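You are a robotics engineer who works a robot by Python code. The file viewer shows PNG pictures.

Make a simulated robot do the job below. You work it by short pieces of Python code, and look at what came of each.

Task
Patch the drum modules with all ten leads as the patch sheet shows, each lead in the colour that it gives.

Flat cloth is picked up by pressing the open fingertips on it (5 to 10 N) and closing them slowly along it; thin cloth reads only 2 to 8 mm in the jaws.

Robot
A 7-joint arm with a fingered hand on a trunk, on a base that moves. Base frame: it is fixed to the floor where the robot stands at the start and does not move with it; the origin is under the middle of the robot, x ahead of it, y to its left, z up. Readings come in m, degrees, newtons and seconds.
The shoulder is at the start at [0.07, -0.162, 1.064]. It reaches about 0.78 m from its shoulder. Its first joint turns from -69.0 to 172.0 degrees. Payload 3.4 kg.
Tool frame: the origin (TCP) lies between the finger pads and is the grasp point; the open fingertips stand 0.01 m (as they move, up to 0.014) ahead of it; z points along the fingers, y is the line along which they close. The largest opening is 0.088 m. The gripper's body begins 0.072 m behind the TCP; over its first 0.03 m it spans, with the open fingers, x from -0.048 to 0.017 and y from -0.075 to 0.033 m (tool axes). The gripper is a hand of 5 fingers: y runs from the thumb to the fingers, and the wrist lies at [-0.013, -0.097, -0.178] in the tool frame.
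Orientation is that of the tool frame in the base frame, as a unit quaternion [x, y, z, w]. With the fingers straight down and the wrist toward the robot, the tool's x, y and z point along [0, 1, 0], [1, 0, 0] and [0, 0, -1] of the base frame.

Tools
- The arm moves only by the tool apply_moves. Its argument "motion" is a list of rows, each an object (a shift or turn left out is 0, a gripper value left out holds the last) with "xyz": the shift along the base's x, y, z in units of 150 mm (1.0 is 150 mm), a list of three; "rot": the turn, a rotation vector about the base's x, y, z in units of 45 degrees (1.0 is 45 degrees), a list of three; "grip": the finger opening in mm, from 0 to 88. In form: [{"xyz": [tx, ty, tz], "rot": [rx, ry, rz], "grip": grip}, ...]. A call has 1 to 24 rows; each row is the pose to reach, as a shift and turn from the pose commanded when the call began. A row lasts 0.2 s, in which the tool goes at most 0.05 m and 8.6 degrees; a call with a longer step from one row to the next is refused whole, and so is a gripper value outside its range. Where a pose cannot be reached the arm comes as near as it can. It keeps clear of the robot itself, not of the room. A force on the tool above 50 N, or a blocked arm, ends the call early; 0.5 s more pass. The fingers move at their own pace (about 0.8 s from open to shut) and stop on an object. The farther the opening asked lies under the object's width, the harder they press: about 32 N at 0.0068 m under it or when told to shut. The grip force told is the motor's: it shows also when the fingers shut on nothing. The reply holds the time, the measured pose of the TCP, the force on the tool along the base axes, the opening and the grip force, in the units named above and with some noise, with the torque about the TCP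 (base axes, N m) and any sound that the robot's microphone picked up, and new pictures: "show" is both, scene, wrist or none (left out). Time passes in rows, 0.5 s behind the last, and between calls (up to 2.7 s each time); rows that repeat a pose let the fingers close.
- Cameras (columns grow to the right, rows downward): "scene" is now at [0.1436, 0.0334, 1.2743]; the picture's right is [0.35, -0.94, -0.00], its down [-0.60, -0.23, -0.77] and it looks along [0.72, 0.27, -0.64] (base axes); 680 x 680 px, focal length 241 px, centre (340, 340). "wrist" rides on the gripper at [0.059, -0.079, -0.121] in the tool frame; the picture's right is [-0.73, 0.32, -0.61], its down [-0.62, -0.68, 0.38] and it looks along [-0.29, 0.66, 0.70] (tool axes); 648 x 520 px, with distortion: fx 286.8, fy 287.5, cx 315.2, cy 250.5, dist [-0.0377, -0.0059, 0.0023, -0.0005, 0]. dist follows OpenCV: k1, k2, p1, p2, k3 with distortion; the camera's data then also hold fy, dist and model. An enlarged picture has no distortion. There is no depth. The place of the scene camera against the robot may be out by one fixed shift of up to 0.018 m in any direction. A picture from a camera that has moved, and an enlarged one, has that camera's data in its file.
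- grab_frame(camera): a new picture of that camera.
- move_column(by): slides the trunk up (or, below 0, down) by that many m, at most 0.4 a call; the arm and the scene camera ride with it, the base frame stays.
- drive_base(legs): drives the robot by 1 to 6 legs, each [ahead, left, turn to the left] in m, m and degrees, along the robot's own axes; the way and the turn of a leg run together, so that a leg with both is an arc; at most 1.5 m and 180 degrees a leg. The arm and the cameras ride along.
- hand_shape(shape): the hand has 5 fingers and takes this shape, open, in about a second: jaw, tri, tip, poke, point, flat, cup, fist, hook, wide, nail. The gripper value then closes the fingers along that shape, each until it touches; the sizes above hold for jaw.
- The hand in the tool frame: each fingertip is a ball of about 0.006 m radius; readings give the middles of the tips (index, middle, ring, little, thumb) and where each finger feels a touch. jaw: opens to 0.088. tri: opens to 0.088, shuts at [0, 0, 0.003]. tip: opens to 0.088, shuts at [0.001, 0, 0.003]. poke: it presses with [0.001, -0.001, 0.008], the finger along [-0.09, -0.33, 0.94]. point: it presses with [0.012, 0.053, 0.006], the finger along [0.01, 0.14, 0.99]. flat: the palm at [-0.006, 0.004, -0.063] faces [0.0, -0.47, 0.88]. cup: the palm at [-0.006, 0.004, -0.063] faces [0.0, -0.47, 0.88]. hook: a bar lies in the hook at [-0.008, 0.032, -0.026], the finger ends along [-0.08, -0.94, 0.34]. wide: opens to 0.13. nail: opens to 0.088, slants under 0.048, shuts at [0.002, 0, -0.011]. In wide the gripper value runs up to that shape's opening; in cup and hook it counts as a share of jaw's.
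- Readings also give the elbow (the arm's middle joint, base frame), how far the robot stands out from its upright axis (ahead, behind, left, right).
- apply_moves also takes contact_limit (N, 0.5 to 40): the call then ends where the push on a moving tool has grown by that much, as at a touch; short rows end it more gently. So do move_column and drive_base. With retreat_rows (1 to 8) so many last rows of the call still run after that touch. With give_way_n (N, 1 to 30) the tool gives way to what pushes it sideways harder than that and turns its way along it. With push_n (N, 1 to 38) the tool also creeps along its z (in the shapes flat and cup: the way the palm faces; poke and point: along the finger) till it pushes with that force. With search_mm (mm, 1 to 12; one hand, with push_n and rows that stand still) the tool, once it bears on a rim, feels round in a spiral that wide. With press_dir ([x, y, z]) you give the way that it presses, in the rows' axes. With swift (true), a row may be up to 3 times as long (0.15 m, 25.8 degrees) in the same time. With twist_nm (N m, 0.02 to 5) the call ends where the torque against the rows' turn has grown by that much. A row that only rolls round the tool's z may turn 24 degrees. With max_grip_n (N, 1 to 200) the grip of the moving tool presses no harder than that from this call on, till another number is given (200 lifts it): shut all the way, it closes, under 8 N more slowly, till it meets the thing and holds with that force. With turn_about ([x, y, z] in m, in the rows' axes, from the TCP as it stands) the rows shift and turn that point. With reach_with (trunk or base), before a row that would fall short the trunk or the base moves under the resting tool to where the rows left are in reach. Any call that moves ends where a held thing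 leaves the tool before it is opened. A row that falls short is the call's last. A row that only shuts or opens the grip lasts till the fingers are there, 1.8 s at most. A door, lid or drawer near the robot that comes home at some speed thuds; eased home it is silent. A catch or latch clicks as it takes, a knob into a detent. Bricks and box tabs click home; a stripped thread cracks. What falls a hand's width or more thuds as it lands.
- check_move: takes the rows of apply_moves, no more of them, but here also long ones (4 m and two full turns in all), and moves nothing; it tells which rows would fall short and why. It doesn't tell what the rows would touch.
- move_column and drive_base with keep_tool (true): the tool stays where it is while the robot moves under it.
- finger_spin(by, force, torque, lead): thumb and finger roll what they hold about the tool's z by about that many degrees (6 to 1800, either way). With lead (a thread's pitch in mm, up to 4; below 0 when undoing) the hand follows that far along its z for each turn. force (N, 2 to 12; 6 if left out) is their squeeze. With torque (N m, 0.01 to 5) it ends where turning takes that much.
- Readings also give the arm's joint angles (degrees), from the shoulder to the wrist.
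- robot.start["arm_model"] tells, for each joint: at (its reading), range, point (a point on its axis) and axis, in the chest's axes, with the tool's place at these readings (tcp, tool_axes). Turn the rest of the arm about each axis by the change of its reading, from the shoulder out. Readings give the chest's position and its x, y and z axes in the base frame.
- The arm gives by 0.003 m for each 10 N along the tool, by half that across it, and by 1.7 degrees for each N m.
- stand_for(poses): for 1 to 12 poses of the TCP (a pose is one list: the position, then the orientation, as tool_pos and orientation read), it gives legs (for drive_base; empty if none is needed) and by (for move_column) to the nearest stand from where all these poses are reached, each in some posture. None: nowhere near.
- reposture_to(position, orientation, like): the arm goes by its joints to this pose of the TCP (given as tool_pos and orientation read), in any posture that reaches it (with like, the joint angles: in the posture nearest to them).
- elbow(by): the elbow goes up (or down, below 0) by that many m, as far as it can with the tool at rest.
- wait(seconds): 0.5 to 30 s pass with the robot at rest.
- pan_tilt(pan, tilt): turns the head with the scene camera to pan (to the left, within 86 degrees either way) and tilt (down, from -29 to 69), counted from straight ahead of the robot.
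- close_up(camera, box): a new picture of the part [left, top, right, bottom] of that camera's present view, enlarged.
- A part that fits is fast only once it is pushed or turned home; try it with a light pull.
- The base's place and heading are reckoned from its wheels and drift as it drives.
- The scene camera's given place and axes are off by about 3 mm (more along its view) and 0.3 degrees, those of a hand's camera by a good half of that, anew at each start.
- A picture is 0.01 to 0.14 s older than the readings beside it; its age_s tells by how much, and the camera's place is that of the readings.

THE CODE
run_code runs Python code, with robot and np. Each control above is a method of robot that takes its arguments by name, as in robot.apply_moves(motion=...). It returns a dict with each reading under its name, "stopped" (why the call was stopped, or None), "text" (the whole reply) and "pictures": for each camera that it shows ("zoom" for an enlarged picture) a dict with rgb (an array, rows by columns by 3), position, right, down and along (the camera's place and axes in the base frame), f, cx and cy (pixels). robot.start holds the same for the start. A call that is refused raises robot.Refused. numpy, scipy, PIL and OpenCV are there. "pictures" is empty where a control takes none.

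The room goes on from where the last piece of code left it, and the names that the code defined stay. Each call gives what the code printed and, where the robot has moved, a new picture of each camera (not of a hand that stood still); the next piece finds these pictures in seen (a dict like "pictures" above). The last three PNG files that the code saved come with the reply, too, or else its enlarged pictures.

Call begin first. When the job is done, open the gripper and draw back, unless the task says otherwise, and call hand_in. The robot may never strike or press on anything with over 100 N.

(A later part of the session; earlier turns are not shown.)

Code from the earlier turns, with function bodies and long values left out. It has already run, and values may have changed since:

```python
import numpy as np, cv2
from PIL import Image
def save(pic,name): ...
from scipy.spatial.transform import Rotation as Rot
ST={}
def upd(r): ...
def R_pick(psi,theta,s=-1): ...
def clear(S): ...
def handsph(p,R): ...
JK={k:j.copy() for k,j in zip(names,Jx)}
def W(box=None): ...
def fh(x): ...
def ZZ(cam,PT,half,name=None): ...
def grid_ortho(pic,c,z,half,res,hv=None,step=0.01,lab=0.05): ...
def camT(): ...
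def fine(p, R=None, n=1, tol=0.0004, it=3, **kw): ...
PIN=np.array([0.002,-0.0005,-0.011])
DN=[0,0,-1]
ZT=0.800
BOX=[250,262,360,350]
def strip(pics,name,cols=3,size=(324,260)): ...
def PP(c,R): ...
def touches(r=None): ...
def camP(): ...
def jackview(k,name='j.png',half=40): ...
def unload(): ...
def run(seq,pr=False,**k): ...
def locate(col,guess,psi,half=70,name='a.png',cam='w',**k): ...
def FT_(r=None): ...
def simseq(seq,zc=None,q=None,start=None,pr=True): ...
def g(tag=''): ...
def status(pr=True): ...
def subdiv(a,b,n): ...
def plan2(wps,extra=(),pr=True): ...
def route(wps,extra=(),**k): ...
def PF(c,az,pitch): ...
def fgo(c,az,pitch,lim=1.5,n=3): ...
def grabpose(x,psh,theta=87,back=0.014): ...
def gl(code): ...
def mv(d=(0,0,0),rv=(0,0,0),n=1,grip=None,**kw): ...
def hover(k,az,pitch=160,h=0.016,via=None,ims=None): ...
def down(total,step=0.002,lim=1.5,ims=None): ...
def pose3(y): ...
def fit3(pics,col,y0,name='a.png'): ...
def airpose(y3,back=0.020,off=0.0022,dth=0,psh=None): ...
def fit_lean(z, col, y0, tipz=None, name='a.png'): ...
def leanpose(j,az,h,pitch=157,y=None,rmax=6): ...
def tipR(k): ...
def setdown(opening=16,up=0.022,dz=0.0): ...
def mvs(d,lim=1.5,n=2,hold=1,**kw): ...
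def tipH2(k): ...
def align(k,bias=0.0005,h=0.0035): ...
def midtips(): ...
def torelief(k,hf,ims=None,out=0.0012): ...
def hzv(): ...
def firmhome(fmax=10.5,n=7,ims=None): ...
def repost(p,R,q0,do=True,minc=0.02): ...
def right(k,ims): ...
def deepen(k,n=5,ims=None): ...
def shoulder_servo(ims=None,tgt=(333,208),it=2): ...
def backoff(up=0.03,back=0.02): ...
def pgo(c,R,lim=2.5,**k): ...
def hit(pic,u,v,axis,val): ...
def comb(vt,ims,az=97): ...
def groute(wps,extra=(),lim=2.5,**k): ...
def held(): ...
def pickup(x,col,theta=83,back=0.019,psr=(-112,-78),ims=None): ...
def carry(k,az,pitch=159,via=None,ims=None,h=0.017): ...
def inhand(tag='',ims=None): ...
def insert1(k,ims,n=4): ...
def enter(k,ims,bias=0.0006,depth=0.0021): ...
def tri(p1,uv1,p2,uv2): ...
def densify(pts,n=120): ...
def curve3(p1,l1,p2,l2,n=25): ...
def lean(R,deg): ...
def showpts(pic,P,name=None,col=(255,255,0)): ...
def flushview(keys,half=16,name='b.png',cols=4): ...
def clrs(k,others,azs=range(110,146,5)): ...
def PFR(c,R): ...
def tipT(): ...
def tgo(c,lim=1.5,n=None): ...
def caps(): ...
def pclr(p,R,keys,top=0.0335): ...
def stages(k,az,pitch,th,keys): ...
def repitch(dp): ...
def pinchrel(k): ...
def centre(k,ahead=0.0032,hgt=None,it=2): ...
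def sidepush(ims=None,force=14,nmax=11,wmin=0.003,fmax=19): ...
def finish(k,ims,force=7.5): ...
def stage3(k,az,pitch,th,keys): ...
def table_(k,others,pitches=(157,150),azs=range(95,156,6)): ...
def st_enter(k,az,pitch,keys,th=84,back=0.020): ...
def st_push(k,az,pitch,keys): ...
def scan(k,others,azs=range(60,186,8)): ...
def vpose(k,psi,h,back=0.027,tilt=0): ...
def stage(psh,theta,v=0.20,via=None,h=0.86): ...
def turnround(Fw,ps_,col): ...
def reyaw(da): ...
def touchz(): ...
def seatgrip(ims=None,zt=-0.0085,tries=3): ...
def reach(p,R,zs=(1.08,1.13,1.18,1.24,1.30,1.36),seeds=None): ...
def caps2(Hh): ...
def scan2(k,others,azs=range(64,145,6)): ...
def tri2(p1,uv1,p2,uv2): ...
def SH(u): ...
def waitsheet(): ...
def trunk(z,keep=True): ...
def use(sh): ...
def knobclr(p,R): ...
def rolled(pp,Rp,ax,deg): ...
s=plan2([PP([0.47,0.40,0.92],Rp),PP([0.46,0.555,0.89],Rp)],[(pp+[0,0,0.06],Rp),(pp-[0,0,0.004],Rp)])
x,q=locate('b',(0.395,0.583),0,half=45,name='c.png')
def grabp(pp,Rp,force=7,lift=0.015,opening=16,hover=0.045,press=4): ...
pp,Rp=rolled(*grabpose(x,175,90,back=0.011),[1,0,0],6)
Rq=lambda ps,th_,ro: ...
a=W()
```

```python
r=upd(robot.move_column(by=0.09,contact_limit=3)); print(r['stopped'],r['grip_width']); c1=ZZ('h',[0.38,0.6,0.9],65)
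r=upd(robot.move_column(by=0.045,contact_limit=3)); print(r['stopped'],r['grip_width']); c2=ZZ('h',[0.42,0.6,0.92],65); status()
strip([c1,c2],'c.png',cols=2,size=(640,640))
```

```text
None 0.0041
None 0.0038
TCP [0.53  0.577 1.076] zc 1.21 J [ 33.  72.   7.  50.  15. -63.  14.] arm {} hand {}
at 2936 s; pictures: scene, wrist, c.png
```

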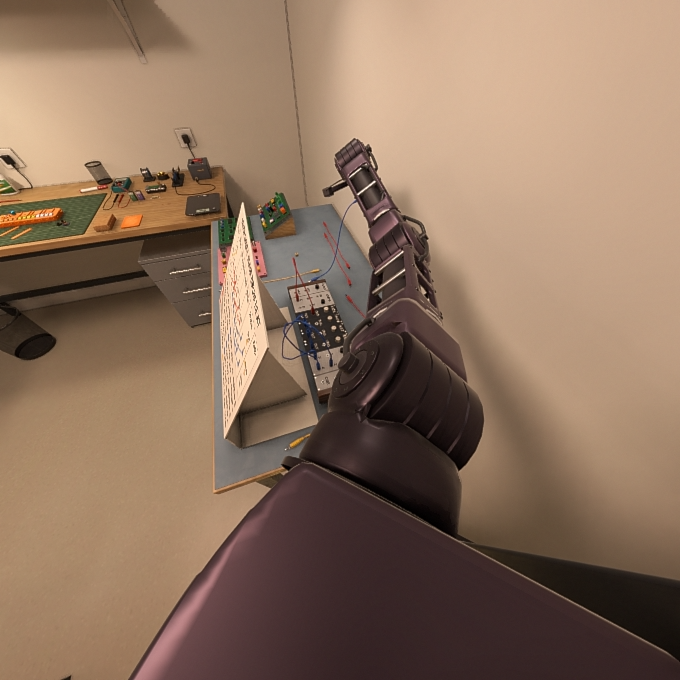

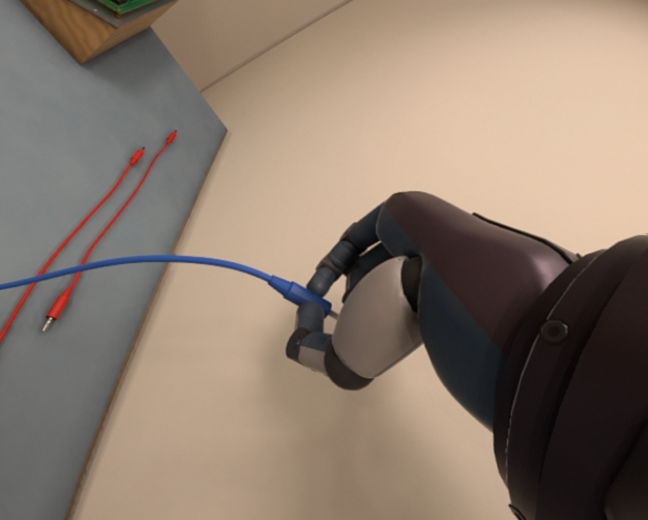

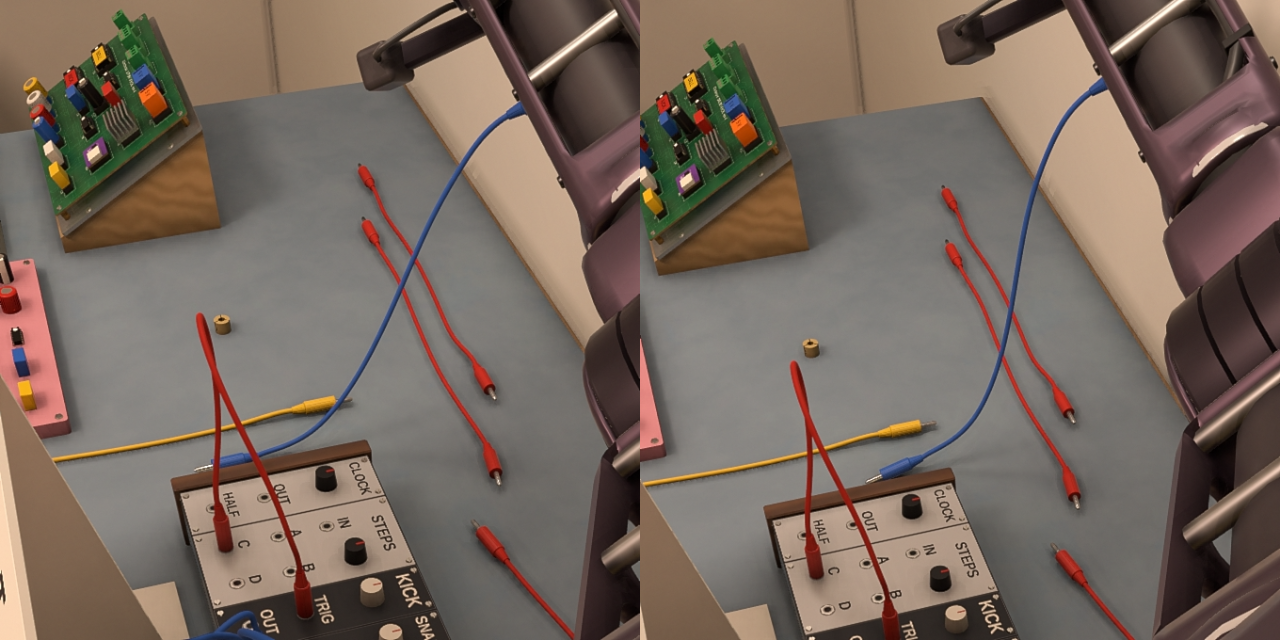

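```python
r=upd(robot.move_column(by=0.03,contact_limit=3)); print(r['stopped'],r['grip_width']); c1=ZZ('h',[0.45,0.58,0.92],65)
route([PP([0.515,0.52,1.115],Rq(155,115,12))],step=0.02); held(); c2=ZZ('h',[0.45,0.55,0.92],65); g('')
strip([c1,c2],'c.png',cols=2,size=(640,640))
```

```text
None 0.0038
plan2 ['.'] margin 0.057 t 0.2
TCP [0.522 0.517 1.106] zc 1.24 J [  2.  83.  13.  67.  30. -81.  43.] arm {} hand {}
 w 3.4 N 7.4 Fz 0.5 tips [ 3.2  7.4 -9.5] [  2.8 -10.5 -10.8] t [ 2.2  3.  -8.9] [ 3.2 -5.9 -8.3]
at 2942 s; pictures: scene, wrist, c.png
```

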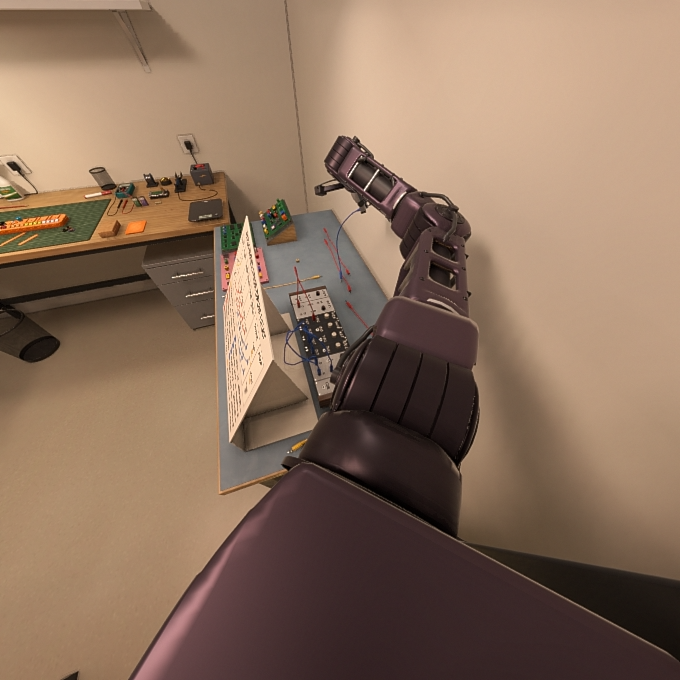

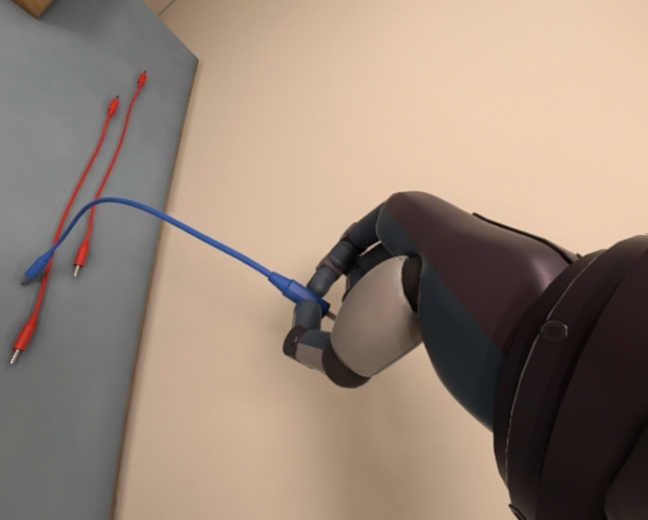

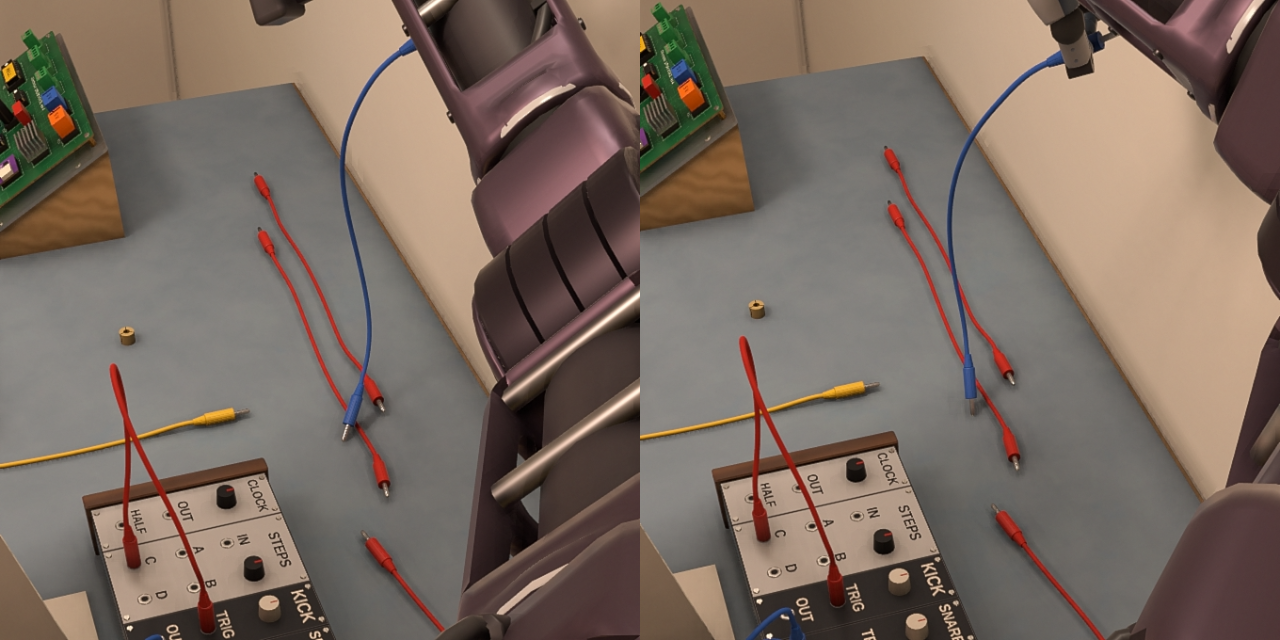

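```python
wps=[PP([0.53,0.42,1.12],Rq(120,112,5)),PP([0.53,0.33,1.05],Rq(100,105,0)),PP([0.51,0.22,0.93],Rq(90,96,0)),PP([0.47,0.145,0.85],Rq(88,90,0))]
s=plan2(wps,[PP([0.449,0.19,0.803],R_pick(90,90,1))]); assert s is not None
run(s,step=0.025); held(); g(''); save(W(),'a.png'); save(ZZ('h',[0.48,0.42,0.82],65),'c.png')
```

```text
Traceback (most recent call last):
  File "code436", line 2, in <module>
    s=plan2(wps,[PP([0.449,0.19,0.803],R_pick(90,90,1))]); assert s is not None
                                                                  ^^^^^^^^^^^^^
AssertionError
at 2942 s; pictures: none, as the robot has not moved
```

```python
for w2 in ([PP([0.52,0.44,1.10],Rq(150,108,5))],[PP([0.525,0.42,1.09],Rq(135,100,5))],[PP([0.525,0.42,1.09],Rq(150,105,5)),PP([0.53,0.33,1.02],Rq(135,98,0))],[PP([0.525,0.42,1.09],Rq(150,105,5)),PP([0.53,0.33,1.02],Rq(135,98,0)),PP([0.51,0.22,0.92],Rq(110,92,0)),PP([0.47,0.15,0.85],Rq(90,90,0))]):
    s=plan2(w2); print(s is not None)
```

```text
plan2 [('z', 1.1), '.'] margin 0.023 t 0.9
True
plan2 [('z', 1.38), '.', ('z', 1.43), '.'] margin 0.029 t 4.7
True
plan2 [('z', 1.38), '.', ('z', 1.43), '.', '.', '.'] margin 0.026 t 6.1
True
plan2 [('z', 1.38), '.', ('z', 1.43), '.', '.', '.', '.', '.', '.', '.', '.'] margin 0.026 t 8.8
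True
at 2942 s; pictures: none, as the robot has not moved
```

```python
run(s,step=0.025); held(); g(''); save(W(),'a.png'); save(ZZ('h',[0.48,0.42,0.82],65),'c.png')
```

```text
TCP [0.47  0.147 0.839] zc 1.43 J [-15.  -1.  46.  83. -28. -75. 101.] arm {} hand {}
 w 3.4 N 7.5 Fz -0.7 tips [  3.4   6.  -10. ] [  1.5 -10.  -12.1] t [-0.6  2.7 -6.3] [ 0.6 -7.6 -9.1]
at 2974 s; pictures: scene, wrist, a.png, c.png
```

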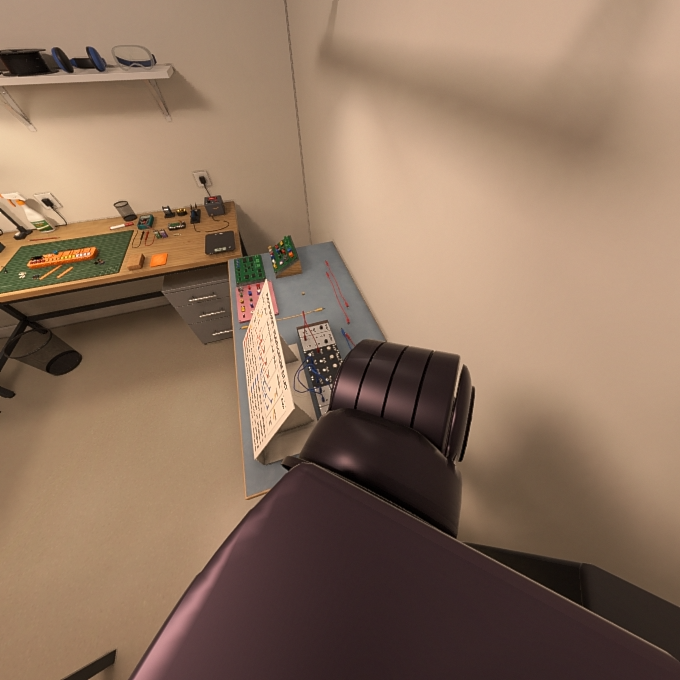

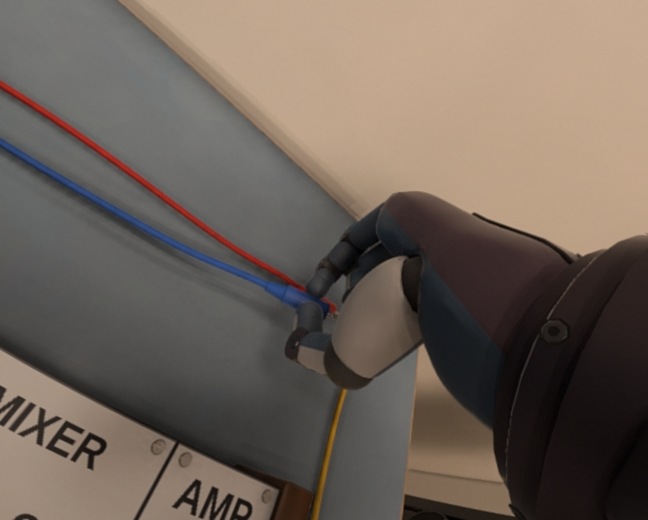

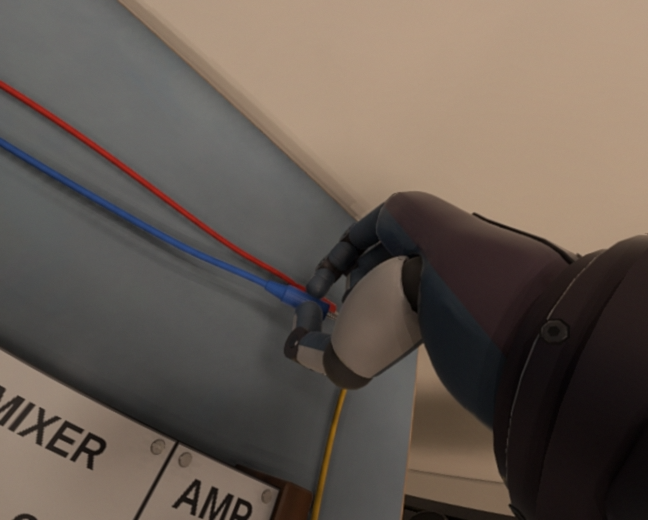

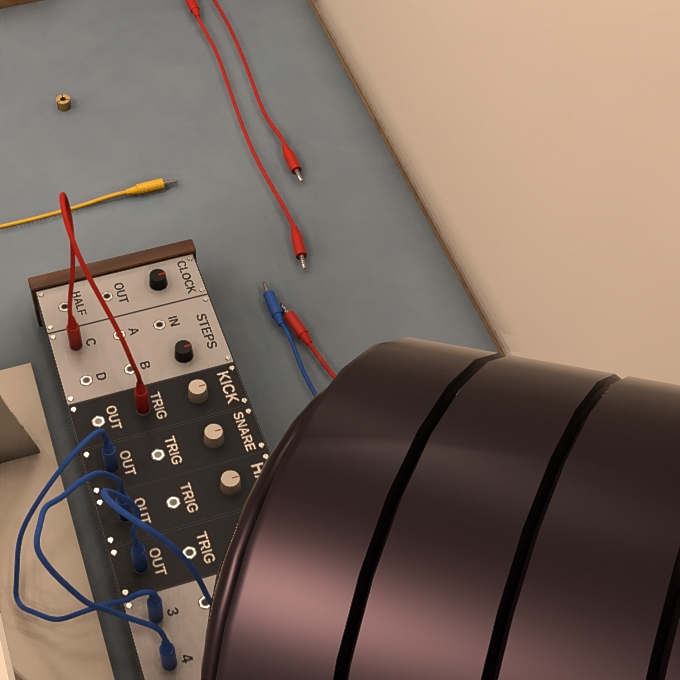

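```python
Fw,ps_,a=stage(90,90,0.185); x,q=turnround(Fw,ps_,'b'); save(W(),'b.png')
```

```text
plan2 ['.', '.'] margin 0.082 t 1.3
TCP [0.448 0.183 0.81 ] zc 1.43 J [ -7.   4.  44.  68. -32. -71. 106.] arm {} hand {'table': 0.015, 'case': 0.014}
plan2 ['.'] margin 0.086 t 0.1
TCP [0.451 0.184 0.841] zc 1.43 J [ -9.   2.  45.  78. -30. -77. 101.] arm {} hand {}
set down [0.4471 0.1746] -89.97774986828085
plan2 ['.', '.', '.'] margin 0.042 t 4.3
TCP [0.44  0.201 0.879] zc 1.43 J [ -21.   26.   48.   60.   73.  -80. -106.] arm {'wall': 0.045} hand {}
plug [  0.4461   0.1743 -91.1937] fit 0.92 213
at 3007 s; pictures: scene, wrist, a.png, b.png
```

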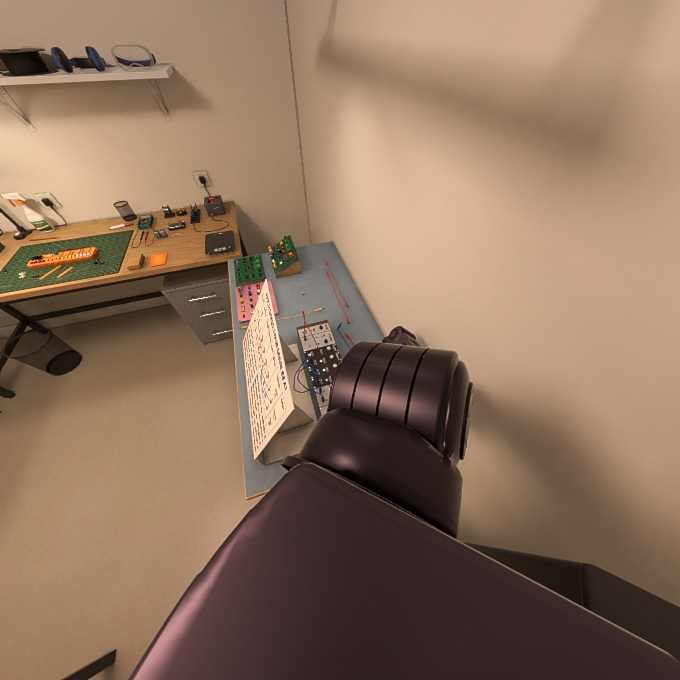

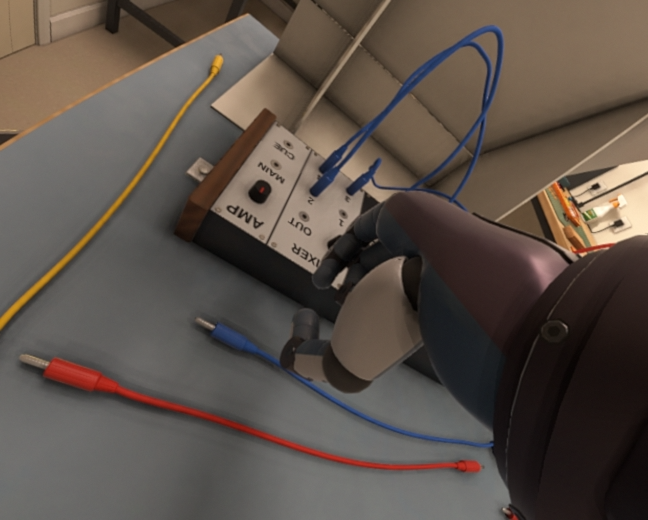

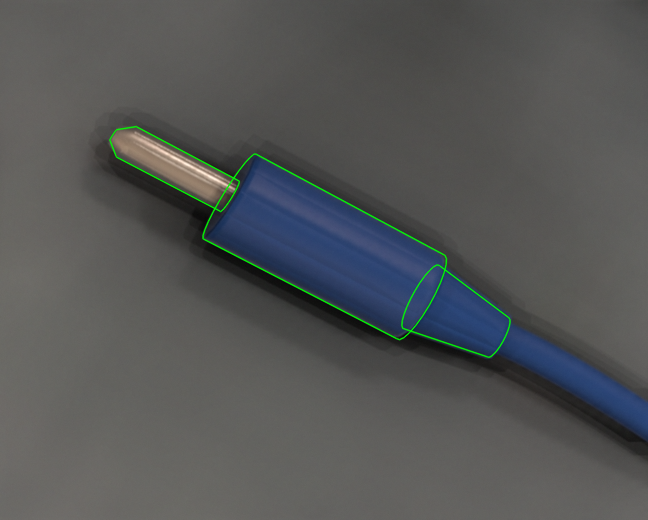

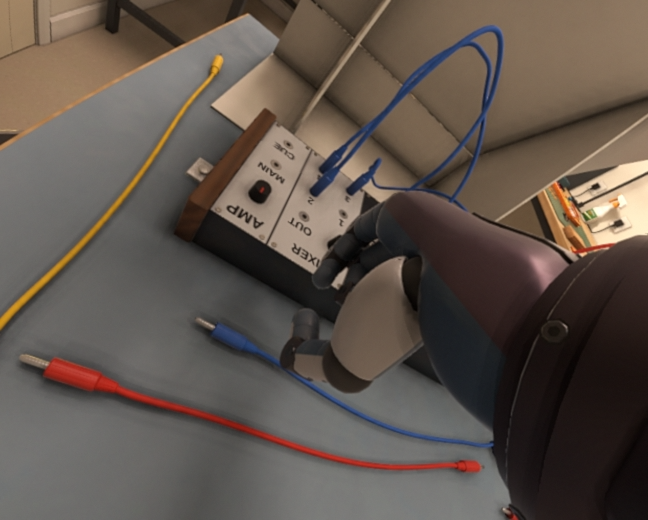

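```python
ims=[]; pickup(x,'b',back=0.0182,ims=ims); strip(ST['ims']+ims,'b.png',cols=4)
o=carry('ST',129,157,via=[PP([0.385,0.27,0.915],R_pick(-70,140,1)),PP([0.36,0.31,0.912],R_pick(-56,152,1))],ims=ims); jackview('ST',half=30); save(ZZ('h',[0.35,0.37,0.88],60),'c.png')
```

```text
pick clr 0.002 0.026
plan2 [('z', 1.36), '.'] margin 0.032 t 0.9
TCP [0.446 0.195 0.825] zc 1.36 J [ -26.   32.   39.   60.   83.  -79. -104.] arm {'wall': 0.035} hand {'case': 0.008}
TCP [0.446 0.195 0.82 ] zc 1.36 J [ -26.   32.   39.   59.   83.  -78. -105.] arm {'wall': 0.035} hand {'case': 0.005}
down: err mm [ 1.2 -0.  -0.5] F [-0.4, -0.2, 3.0]
lift w 4.1 N 5.8 Fz 0.4 tips [  2.2   7.  -10.4] [  2.8 -11.3 -10.7] t [  3.4   2.7 -10.2] [  1.6  -8.  -10.2]
in hand [-86.9  -4.5  17.2  -2.8  -1.4] off [-0.1  0.3  2.4] 186
plan2 ['.', '.'] margin 0.028 t 1.0
TCP [0.42  0.207 0.875] zc 1.36 J [ -28.   12.   58.   92.   70.  -77. -109.] arm {} hand {}
a hand [-86.   -0.   17.8  -1.7  -2. ] q 251 grip 0.0054 6.6
plan2 ['.', ('z', 1.22), '.'] margin 0.051 t 2.0
TCP [0.353 0.318 0.909] zc 1.22 J [ -27.   29.   58.   92.  104.  -79. -147.] arm {'wall': 0.046} hand {}
b hand [-91.2   1.2  17.6  -3.5  -1.7] q 168 grip 0.0044 6.1
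clr {'SO': 0.0056, 'KT': 0.0176, 'HO': -0.0005} 0.015
plan2 ['.'] margin 0.058 t 0.4
TCP [0.301 0.361 0.889] zc 1.22 J [ -14.   32.   49.   81.  101.  -79. -157.] arm {} hand {}
hover hand [-85.4   3.8  17.9  -2.4  -2.4] q 175 grip 0.0042 5.7
tip [-2.3  0.2 15.1] depth 2.3 side 0.5 n 6 reg [ 0.5  0.  -0.3] axis [  9.2 -15.7] camz 37
tip [-2.3  0.2 15.1] depth 2.3 side 0.5 n 6 reg [ 0.5  0.  -0.3] axis [  9.2 -15.7] camz 37
 hand [-84.9  -0.8  17.1  -3.6  -1.6] q 191 grip 0.0042 5.5
tip [-0.1  2.5  8.6] depth 0.8 side -2.4 n 6 reg [ 0.8  0.2 -0.7] axis [ 12.5 -12.5] camz 30
 hand [-85.   -1.1  17.3  -3.3  -1.7] q 184 grip 0.0042 6.7
tip [-1.1 -0.1  3.2] depth 1.0 side 0.4 n 4 reg [ 1.3  0.3 -0.7] axis [ 12.8 -12.3] camz 25
 hand [-84.7  -1.   17.2  -3.3  -1.7] q 189 grip 0.0042 5.8
tip [-0.2  0.2  4.2] depth 0.3 side -0.1 n 5 reg [ 1.8 -0.1 -0.6] axis [ 12.6 -12.1] camz 26
 w 4.2 N 5.8 Fz -0.1 tips [  2.7   7.  -10.3] [  2.2 -10.3 -11.6] t [ 1.2  3.3 -8.8] [ 1.5 -5.9 -9.6]
at 3061 s; pictures: scene, wrist, b.png, j.png, c.png
```

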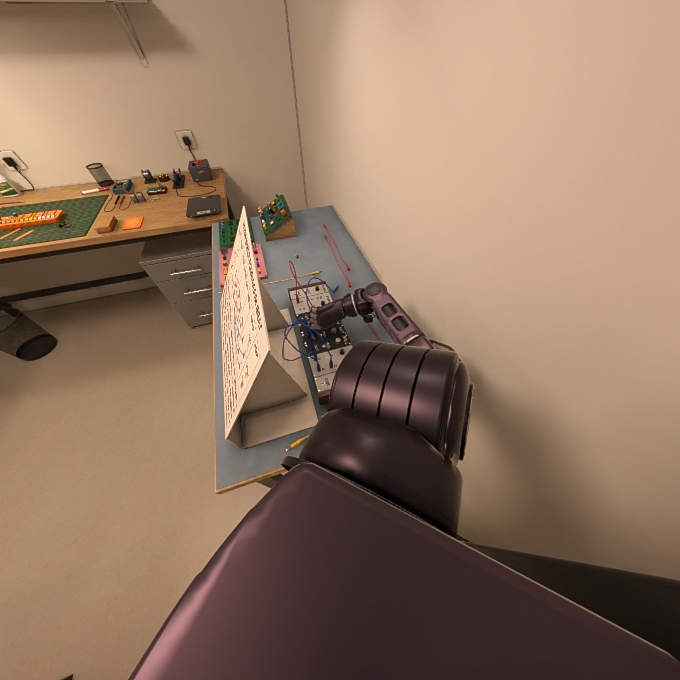

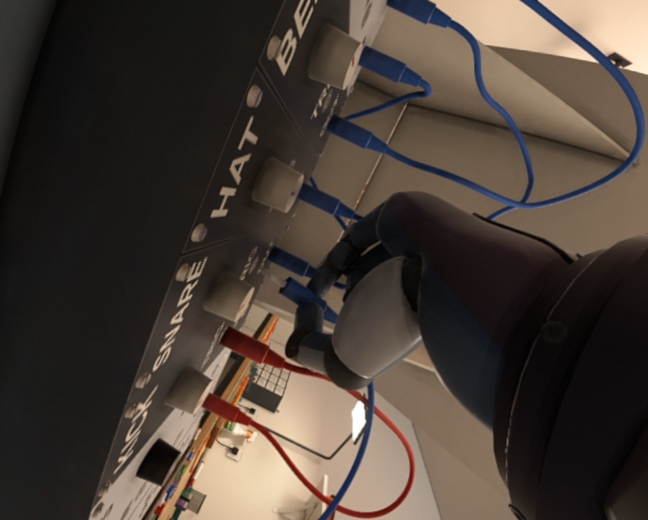

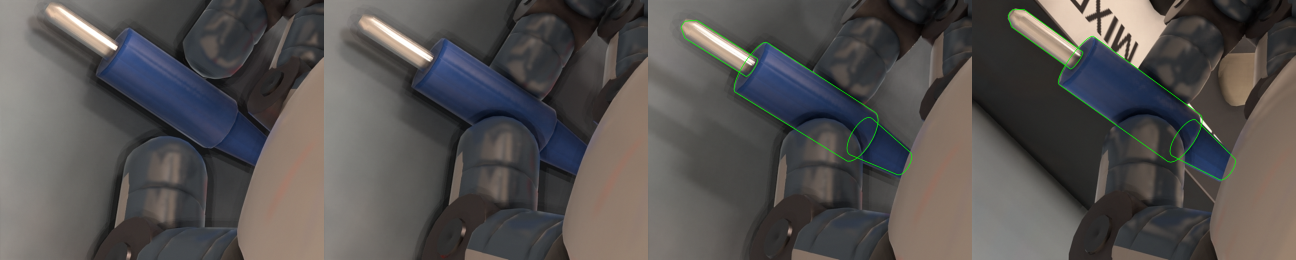

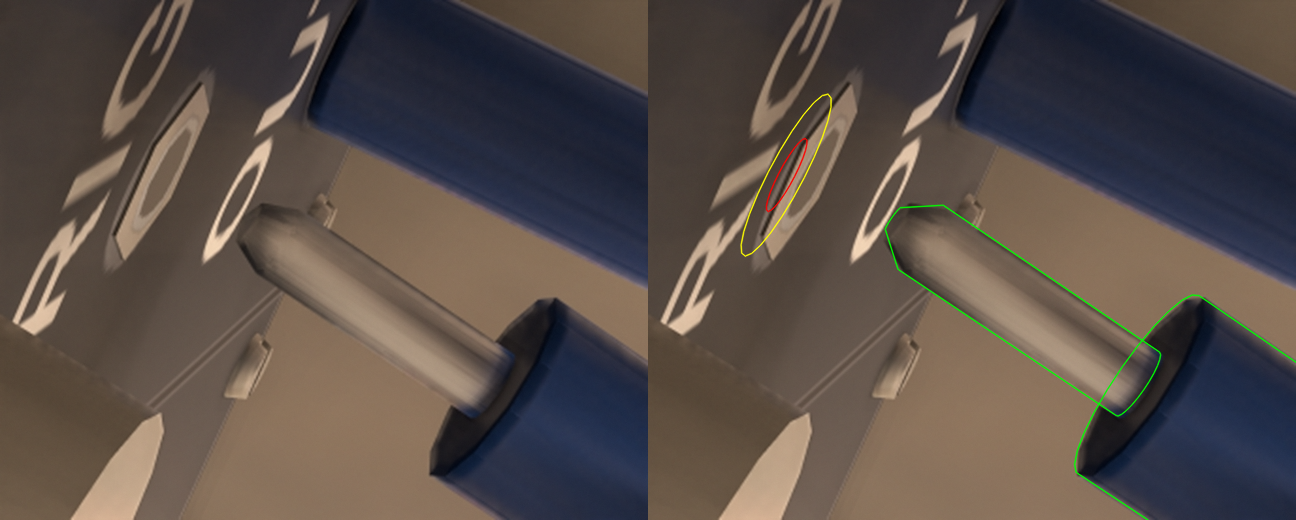

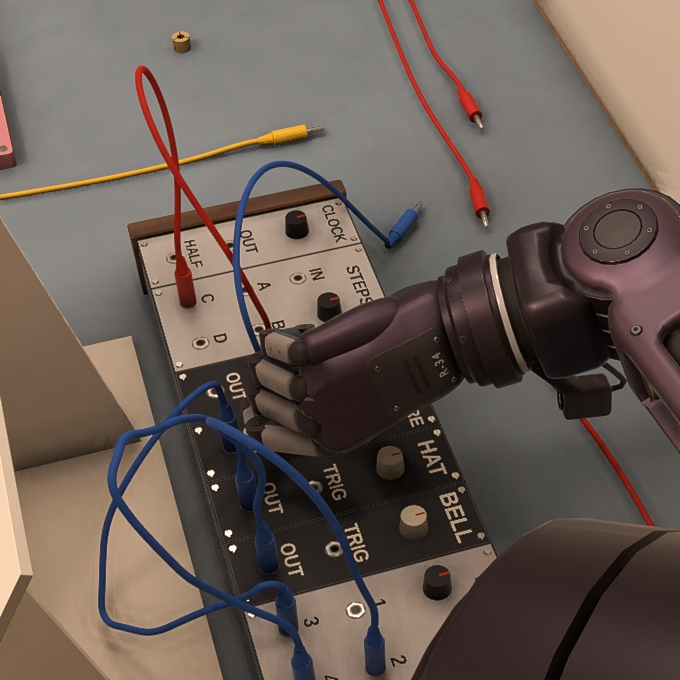

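```python
ims=[]; e=enter('ST',ims,bias=0.0003); held(); ims.append(W([290,150,420,254]))
if e[2]<-0.0007: right('ST',ims); ims.append(W([290,150,420,254]))
strip(ims,'a.png',cols=4)
```

```text
tip [-0.2  0.2  4.2] depth 0.3 side -0.1 n 6 reg [ 1.8 -0.1 -0.6] axis [ 12.6 -12.1] camz 26
1.3 [0.0, 0.4, -0.4] None 0.0042 | 2.5 [0.7, -0.1, 0.5] None 0.0042 | 3.8 [-0.4, -0.1, 0.2] None 0.0042 | 5.0 [0.1, 0.4, -0.6] None 0.0042 | 6.3 [-0.2, -0.8, 0.9] None 0.0042 | 
 hand [-88.9  -3.5  16.6  -4.3  -1.1] q 190 grip 0.0042 6.6
tip [ 1.8 -1.2 -1.5]
draw [ 9.6 -7.8  0. ]
[ 0.1 -0.   1.9] 0.0042 | [-0.3 -0.2  1.8] 0.0042 | [0.2 0.3 1.2] 0.0042 | [-0.6  0.2  0. ] 0.0041 |  hand [-70.1  -0.7  17.5  -4.1  -1.6] q 172 grip 0.0041 5.9
[ 5.7 -1.4 -4.4] [ 3.3 -1.1]
 w 4.1 N 5.9 Fz 0.0 tips [  2.7   7.  -10.3] [  2.2 -11.5 -12.9] t [ 4.   2.9 -7. ] [ 2.  -6.4 -9.1]
at 3071 s; pictures: scene, wrist, a.png
```

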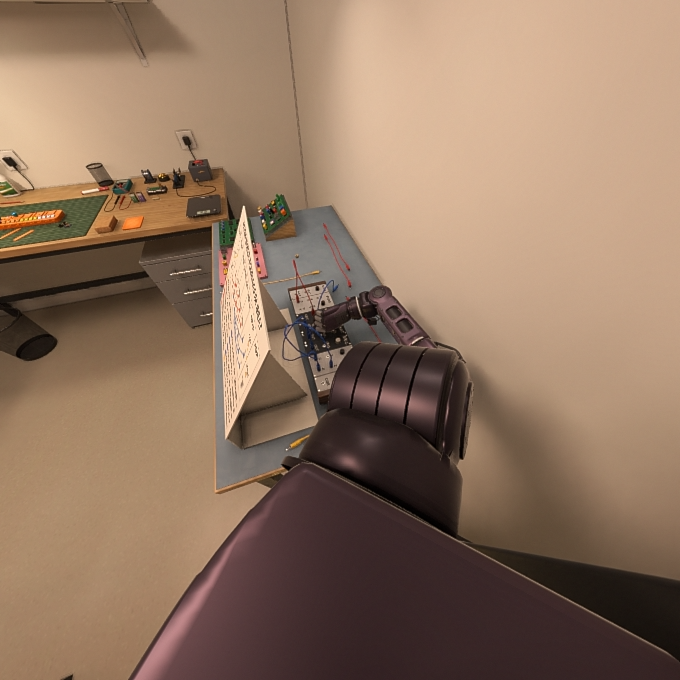

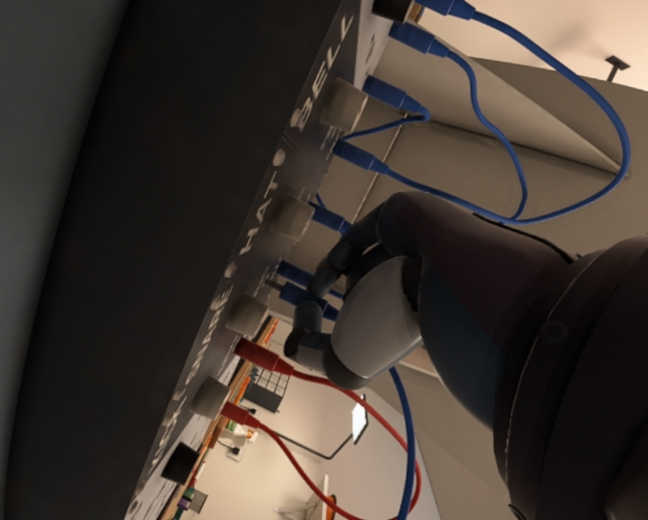

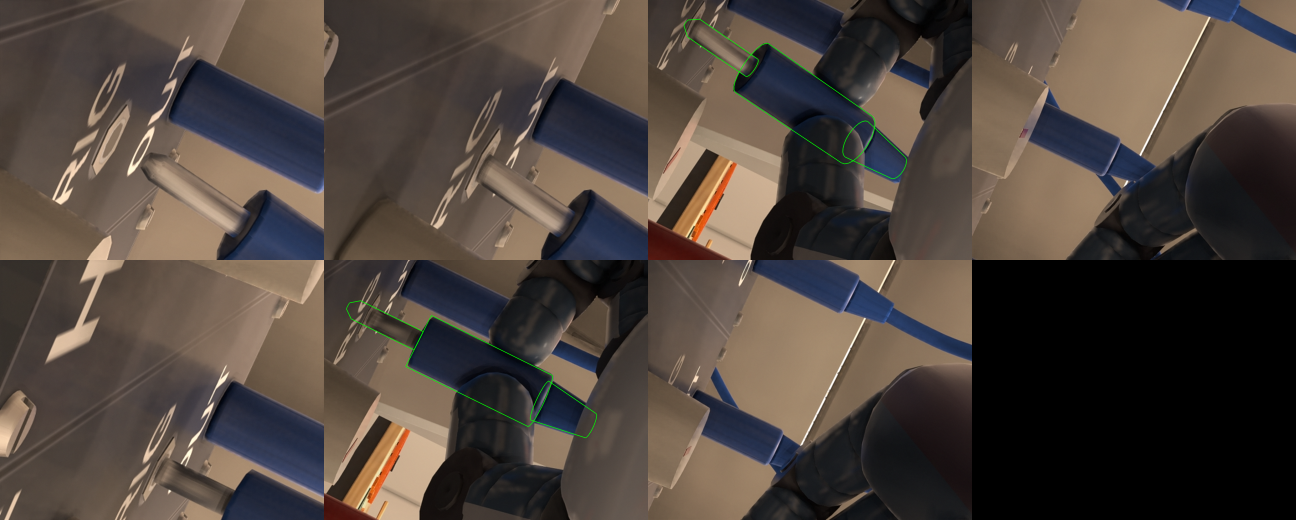

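```python
ims=[]; ST['y']=np.array([-66,1,0.0175,-0.003,-0.0016]); hf=deepen('ST',2,ims)
torelief('ST',hf,ims); pinchrel('ST'); status()
print(reach(*leanpose(JK['ST'],127,-0.006,136,y=np.array([-46,0,0.028,-0.003,-0.0016])),zs=(1.18,1.22,1.28)))
strip(ims,'a.png',cols=2,size=(648,520))
```

```text
[-0.6 -0.8  1.1] 0.0045 [] | [-1.3 -0.4  2.7] 0.0048 [] | hf 9.6
tip [ 3. -2.  6.] depth -3.5 side 0.8 n 7 reg [ 2.1  0.1 -0.1] axis [-0.4  1. ] camz 29
shift [-2.5  6.  -0.5]
 hand [-75.1   1.   25.9  -4.6   0.1] q 187 grip 0.0114 0.1
outward offset mm 6.4 back 25.8
n 7 jack ahead 1.5 side 0.1 pinch height 36.1
TCP [0.311 0.354 0.88 ] zc 1.22 J [ -22.   36.   44.   79.  111.  -72. -162.] arm {} hand {}
[(1.18, 0.047, 88, -81), (1.22, 0.063, 83, -81), (1.28, 0.088, 71, -81)]
at 3079 s; pictures: scene, wrist, a.png
```

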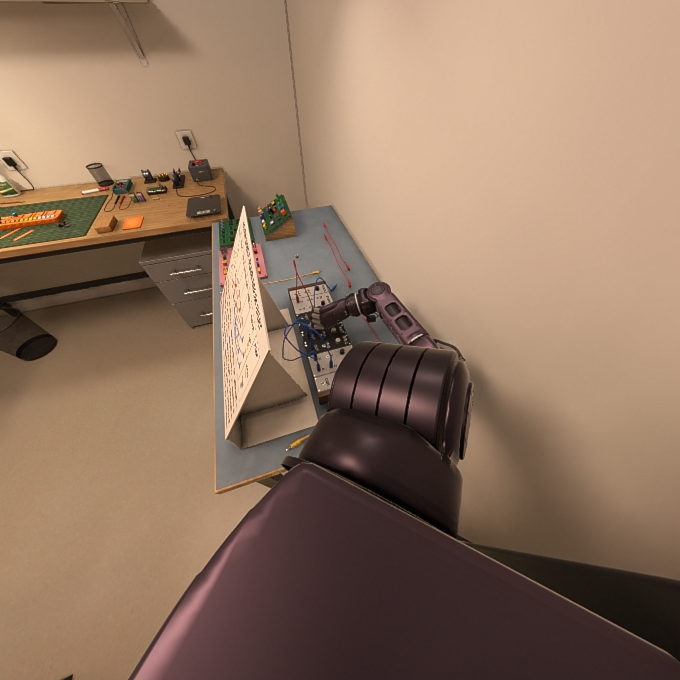

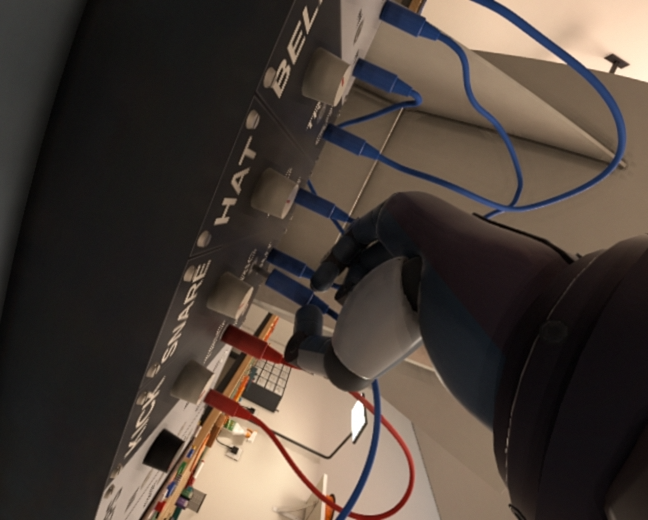

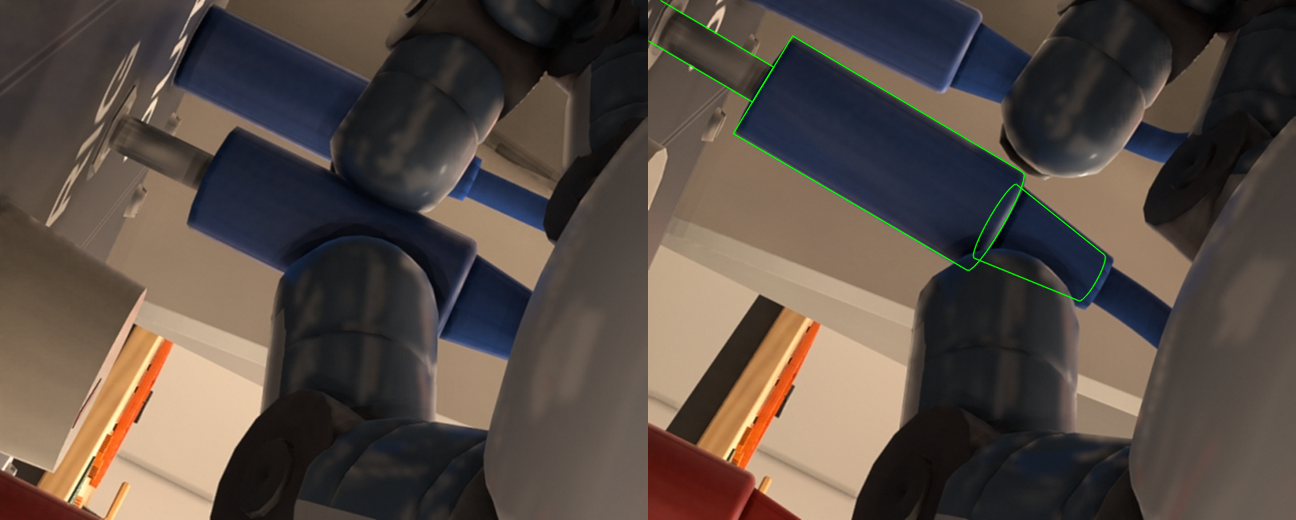

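```python
ims=[]; sd=np.cross([0,0,1],hzv()); r=mv(hzv()*0.002+[0,0,0.0008],n=2); ok=seatgrip(ims); print(ok)
r=mv(grip=0,n=3,max_grip_n=6); d=pinchrel('ST'); m=d-hzv()*0.0025; m[2]=0; r=mv(m,n=3); print(FT_())
for i in range(3):
    r=mv([0,0,-0.0012],n=2); print(FT_().round(1),r['grip_width'],end=' | ')
    if r['force'][2]>3.8: break
ims.append(W(BOX)); unload(); r=mv(grip=11,n=3,max_grip_n=5); d=pinchrel('ST'); ims.append(W(BOX)); strip(ims,'a.png',cols=4)
```

```text
shut w 5.0 N 4.1 Fz 0.9 tips [  3.    7.6 -10. ] [  1.3 -10.2 -12. ] t [  4.8   4.9 -11.5] [  3.4  -5.8 -11.4]
shut w 5.0 N 4.3 Fz -0.4 tips [ 2.8  7.7 -9.9] [  2.3  -9.5 -12.4] t [ 5.4  3.8 -6.9] [ 4.  -5.1 -8. ]
True
n 7 jack ahead 1.1 side 1.5 pinch height 37.3
[-0.0184 -1.204   0.6   ]
[-0.4 -0.8  1.6] 0.0035 | [-0.3 -0.1  1.5] 0.0035 | [-0.1 -0.3  2.9] 0.0035 | unloaded [-0.2, 0.2, 1.4]
n 5 jack ahead 1.6 side -0.3 pinch height 34.3
at 3091 s; pictures: scene, wrist, a.png
```

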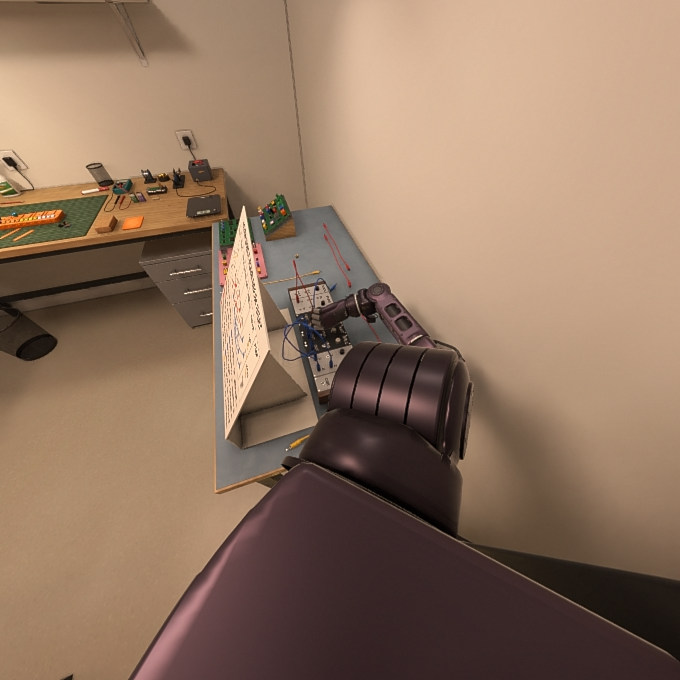

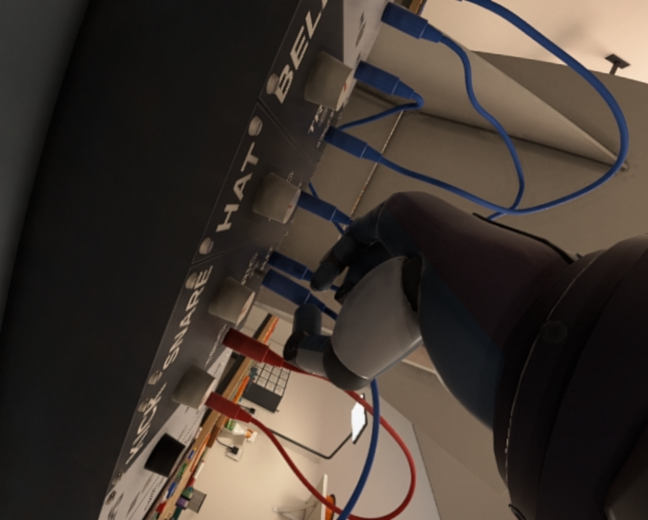

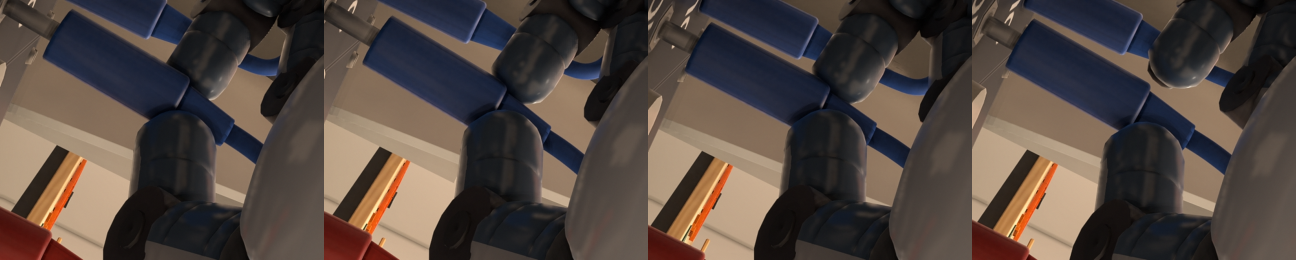

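```python
ims=[]; ST['y']=np.array([-70,-1,0.027,-0.003,0.0])
reyaw(-4)
for i in range(3): repitch(7); print(FT_().round(1)); ims.append(W(BOX))
centre('ST',ahead=0.002,it=2); ST['y']=np.array([-48,-1,0.027,-0.002,0.0]); inhand('',ims); status(); strip(ims,'a.png',cols=4); save(ZZ('h',[0.33,0.36,0.89],45),'c.png')
```

```text
pitch 150.34198969653522
[-0.5  0.3 -1.1]
pitch 143.3688984878165
[-0.1 -0.1 -1. ]
pitch 136.35337049476468
[-0.2 -0.4  0.6]
n 9 jack ahead 0.6 side -0.3 pinch height 31.4
n 9 jack ahead 2.5 side 0.8 pinch height 30.8
 hand [-47.1   3.9  24.8  -5.1   0. ] q 168 grip 0.0109 0.1
TCP [0.311 0.351 0.871] zc 1.22 J [ -26.   46.   38.   85.  103.  -67. -136.] arm {'wall': 0.029} hand {}
at 3100 s; pictures: scene, wrist, a.png, c.png
```

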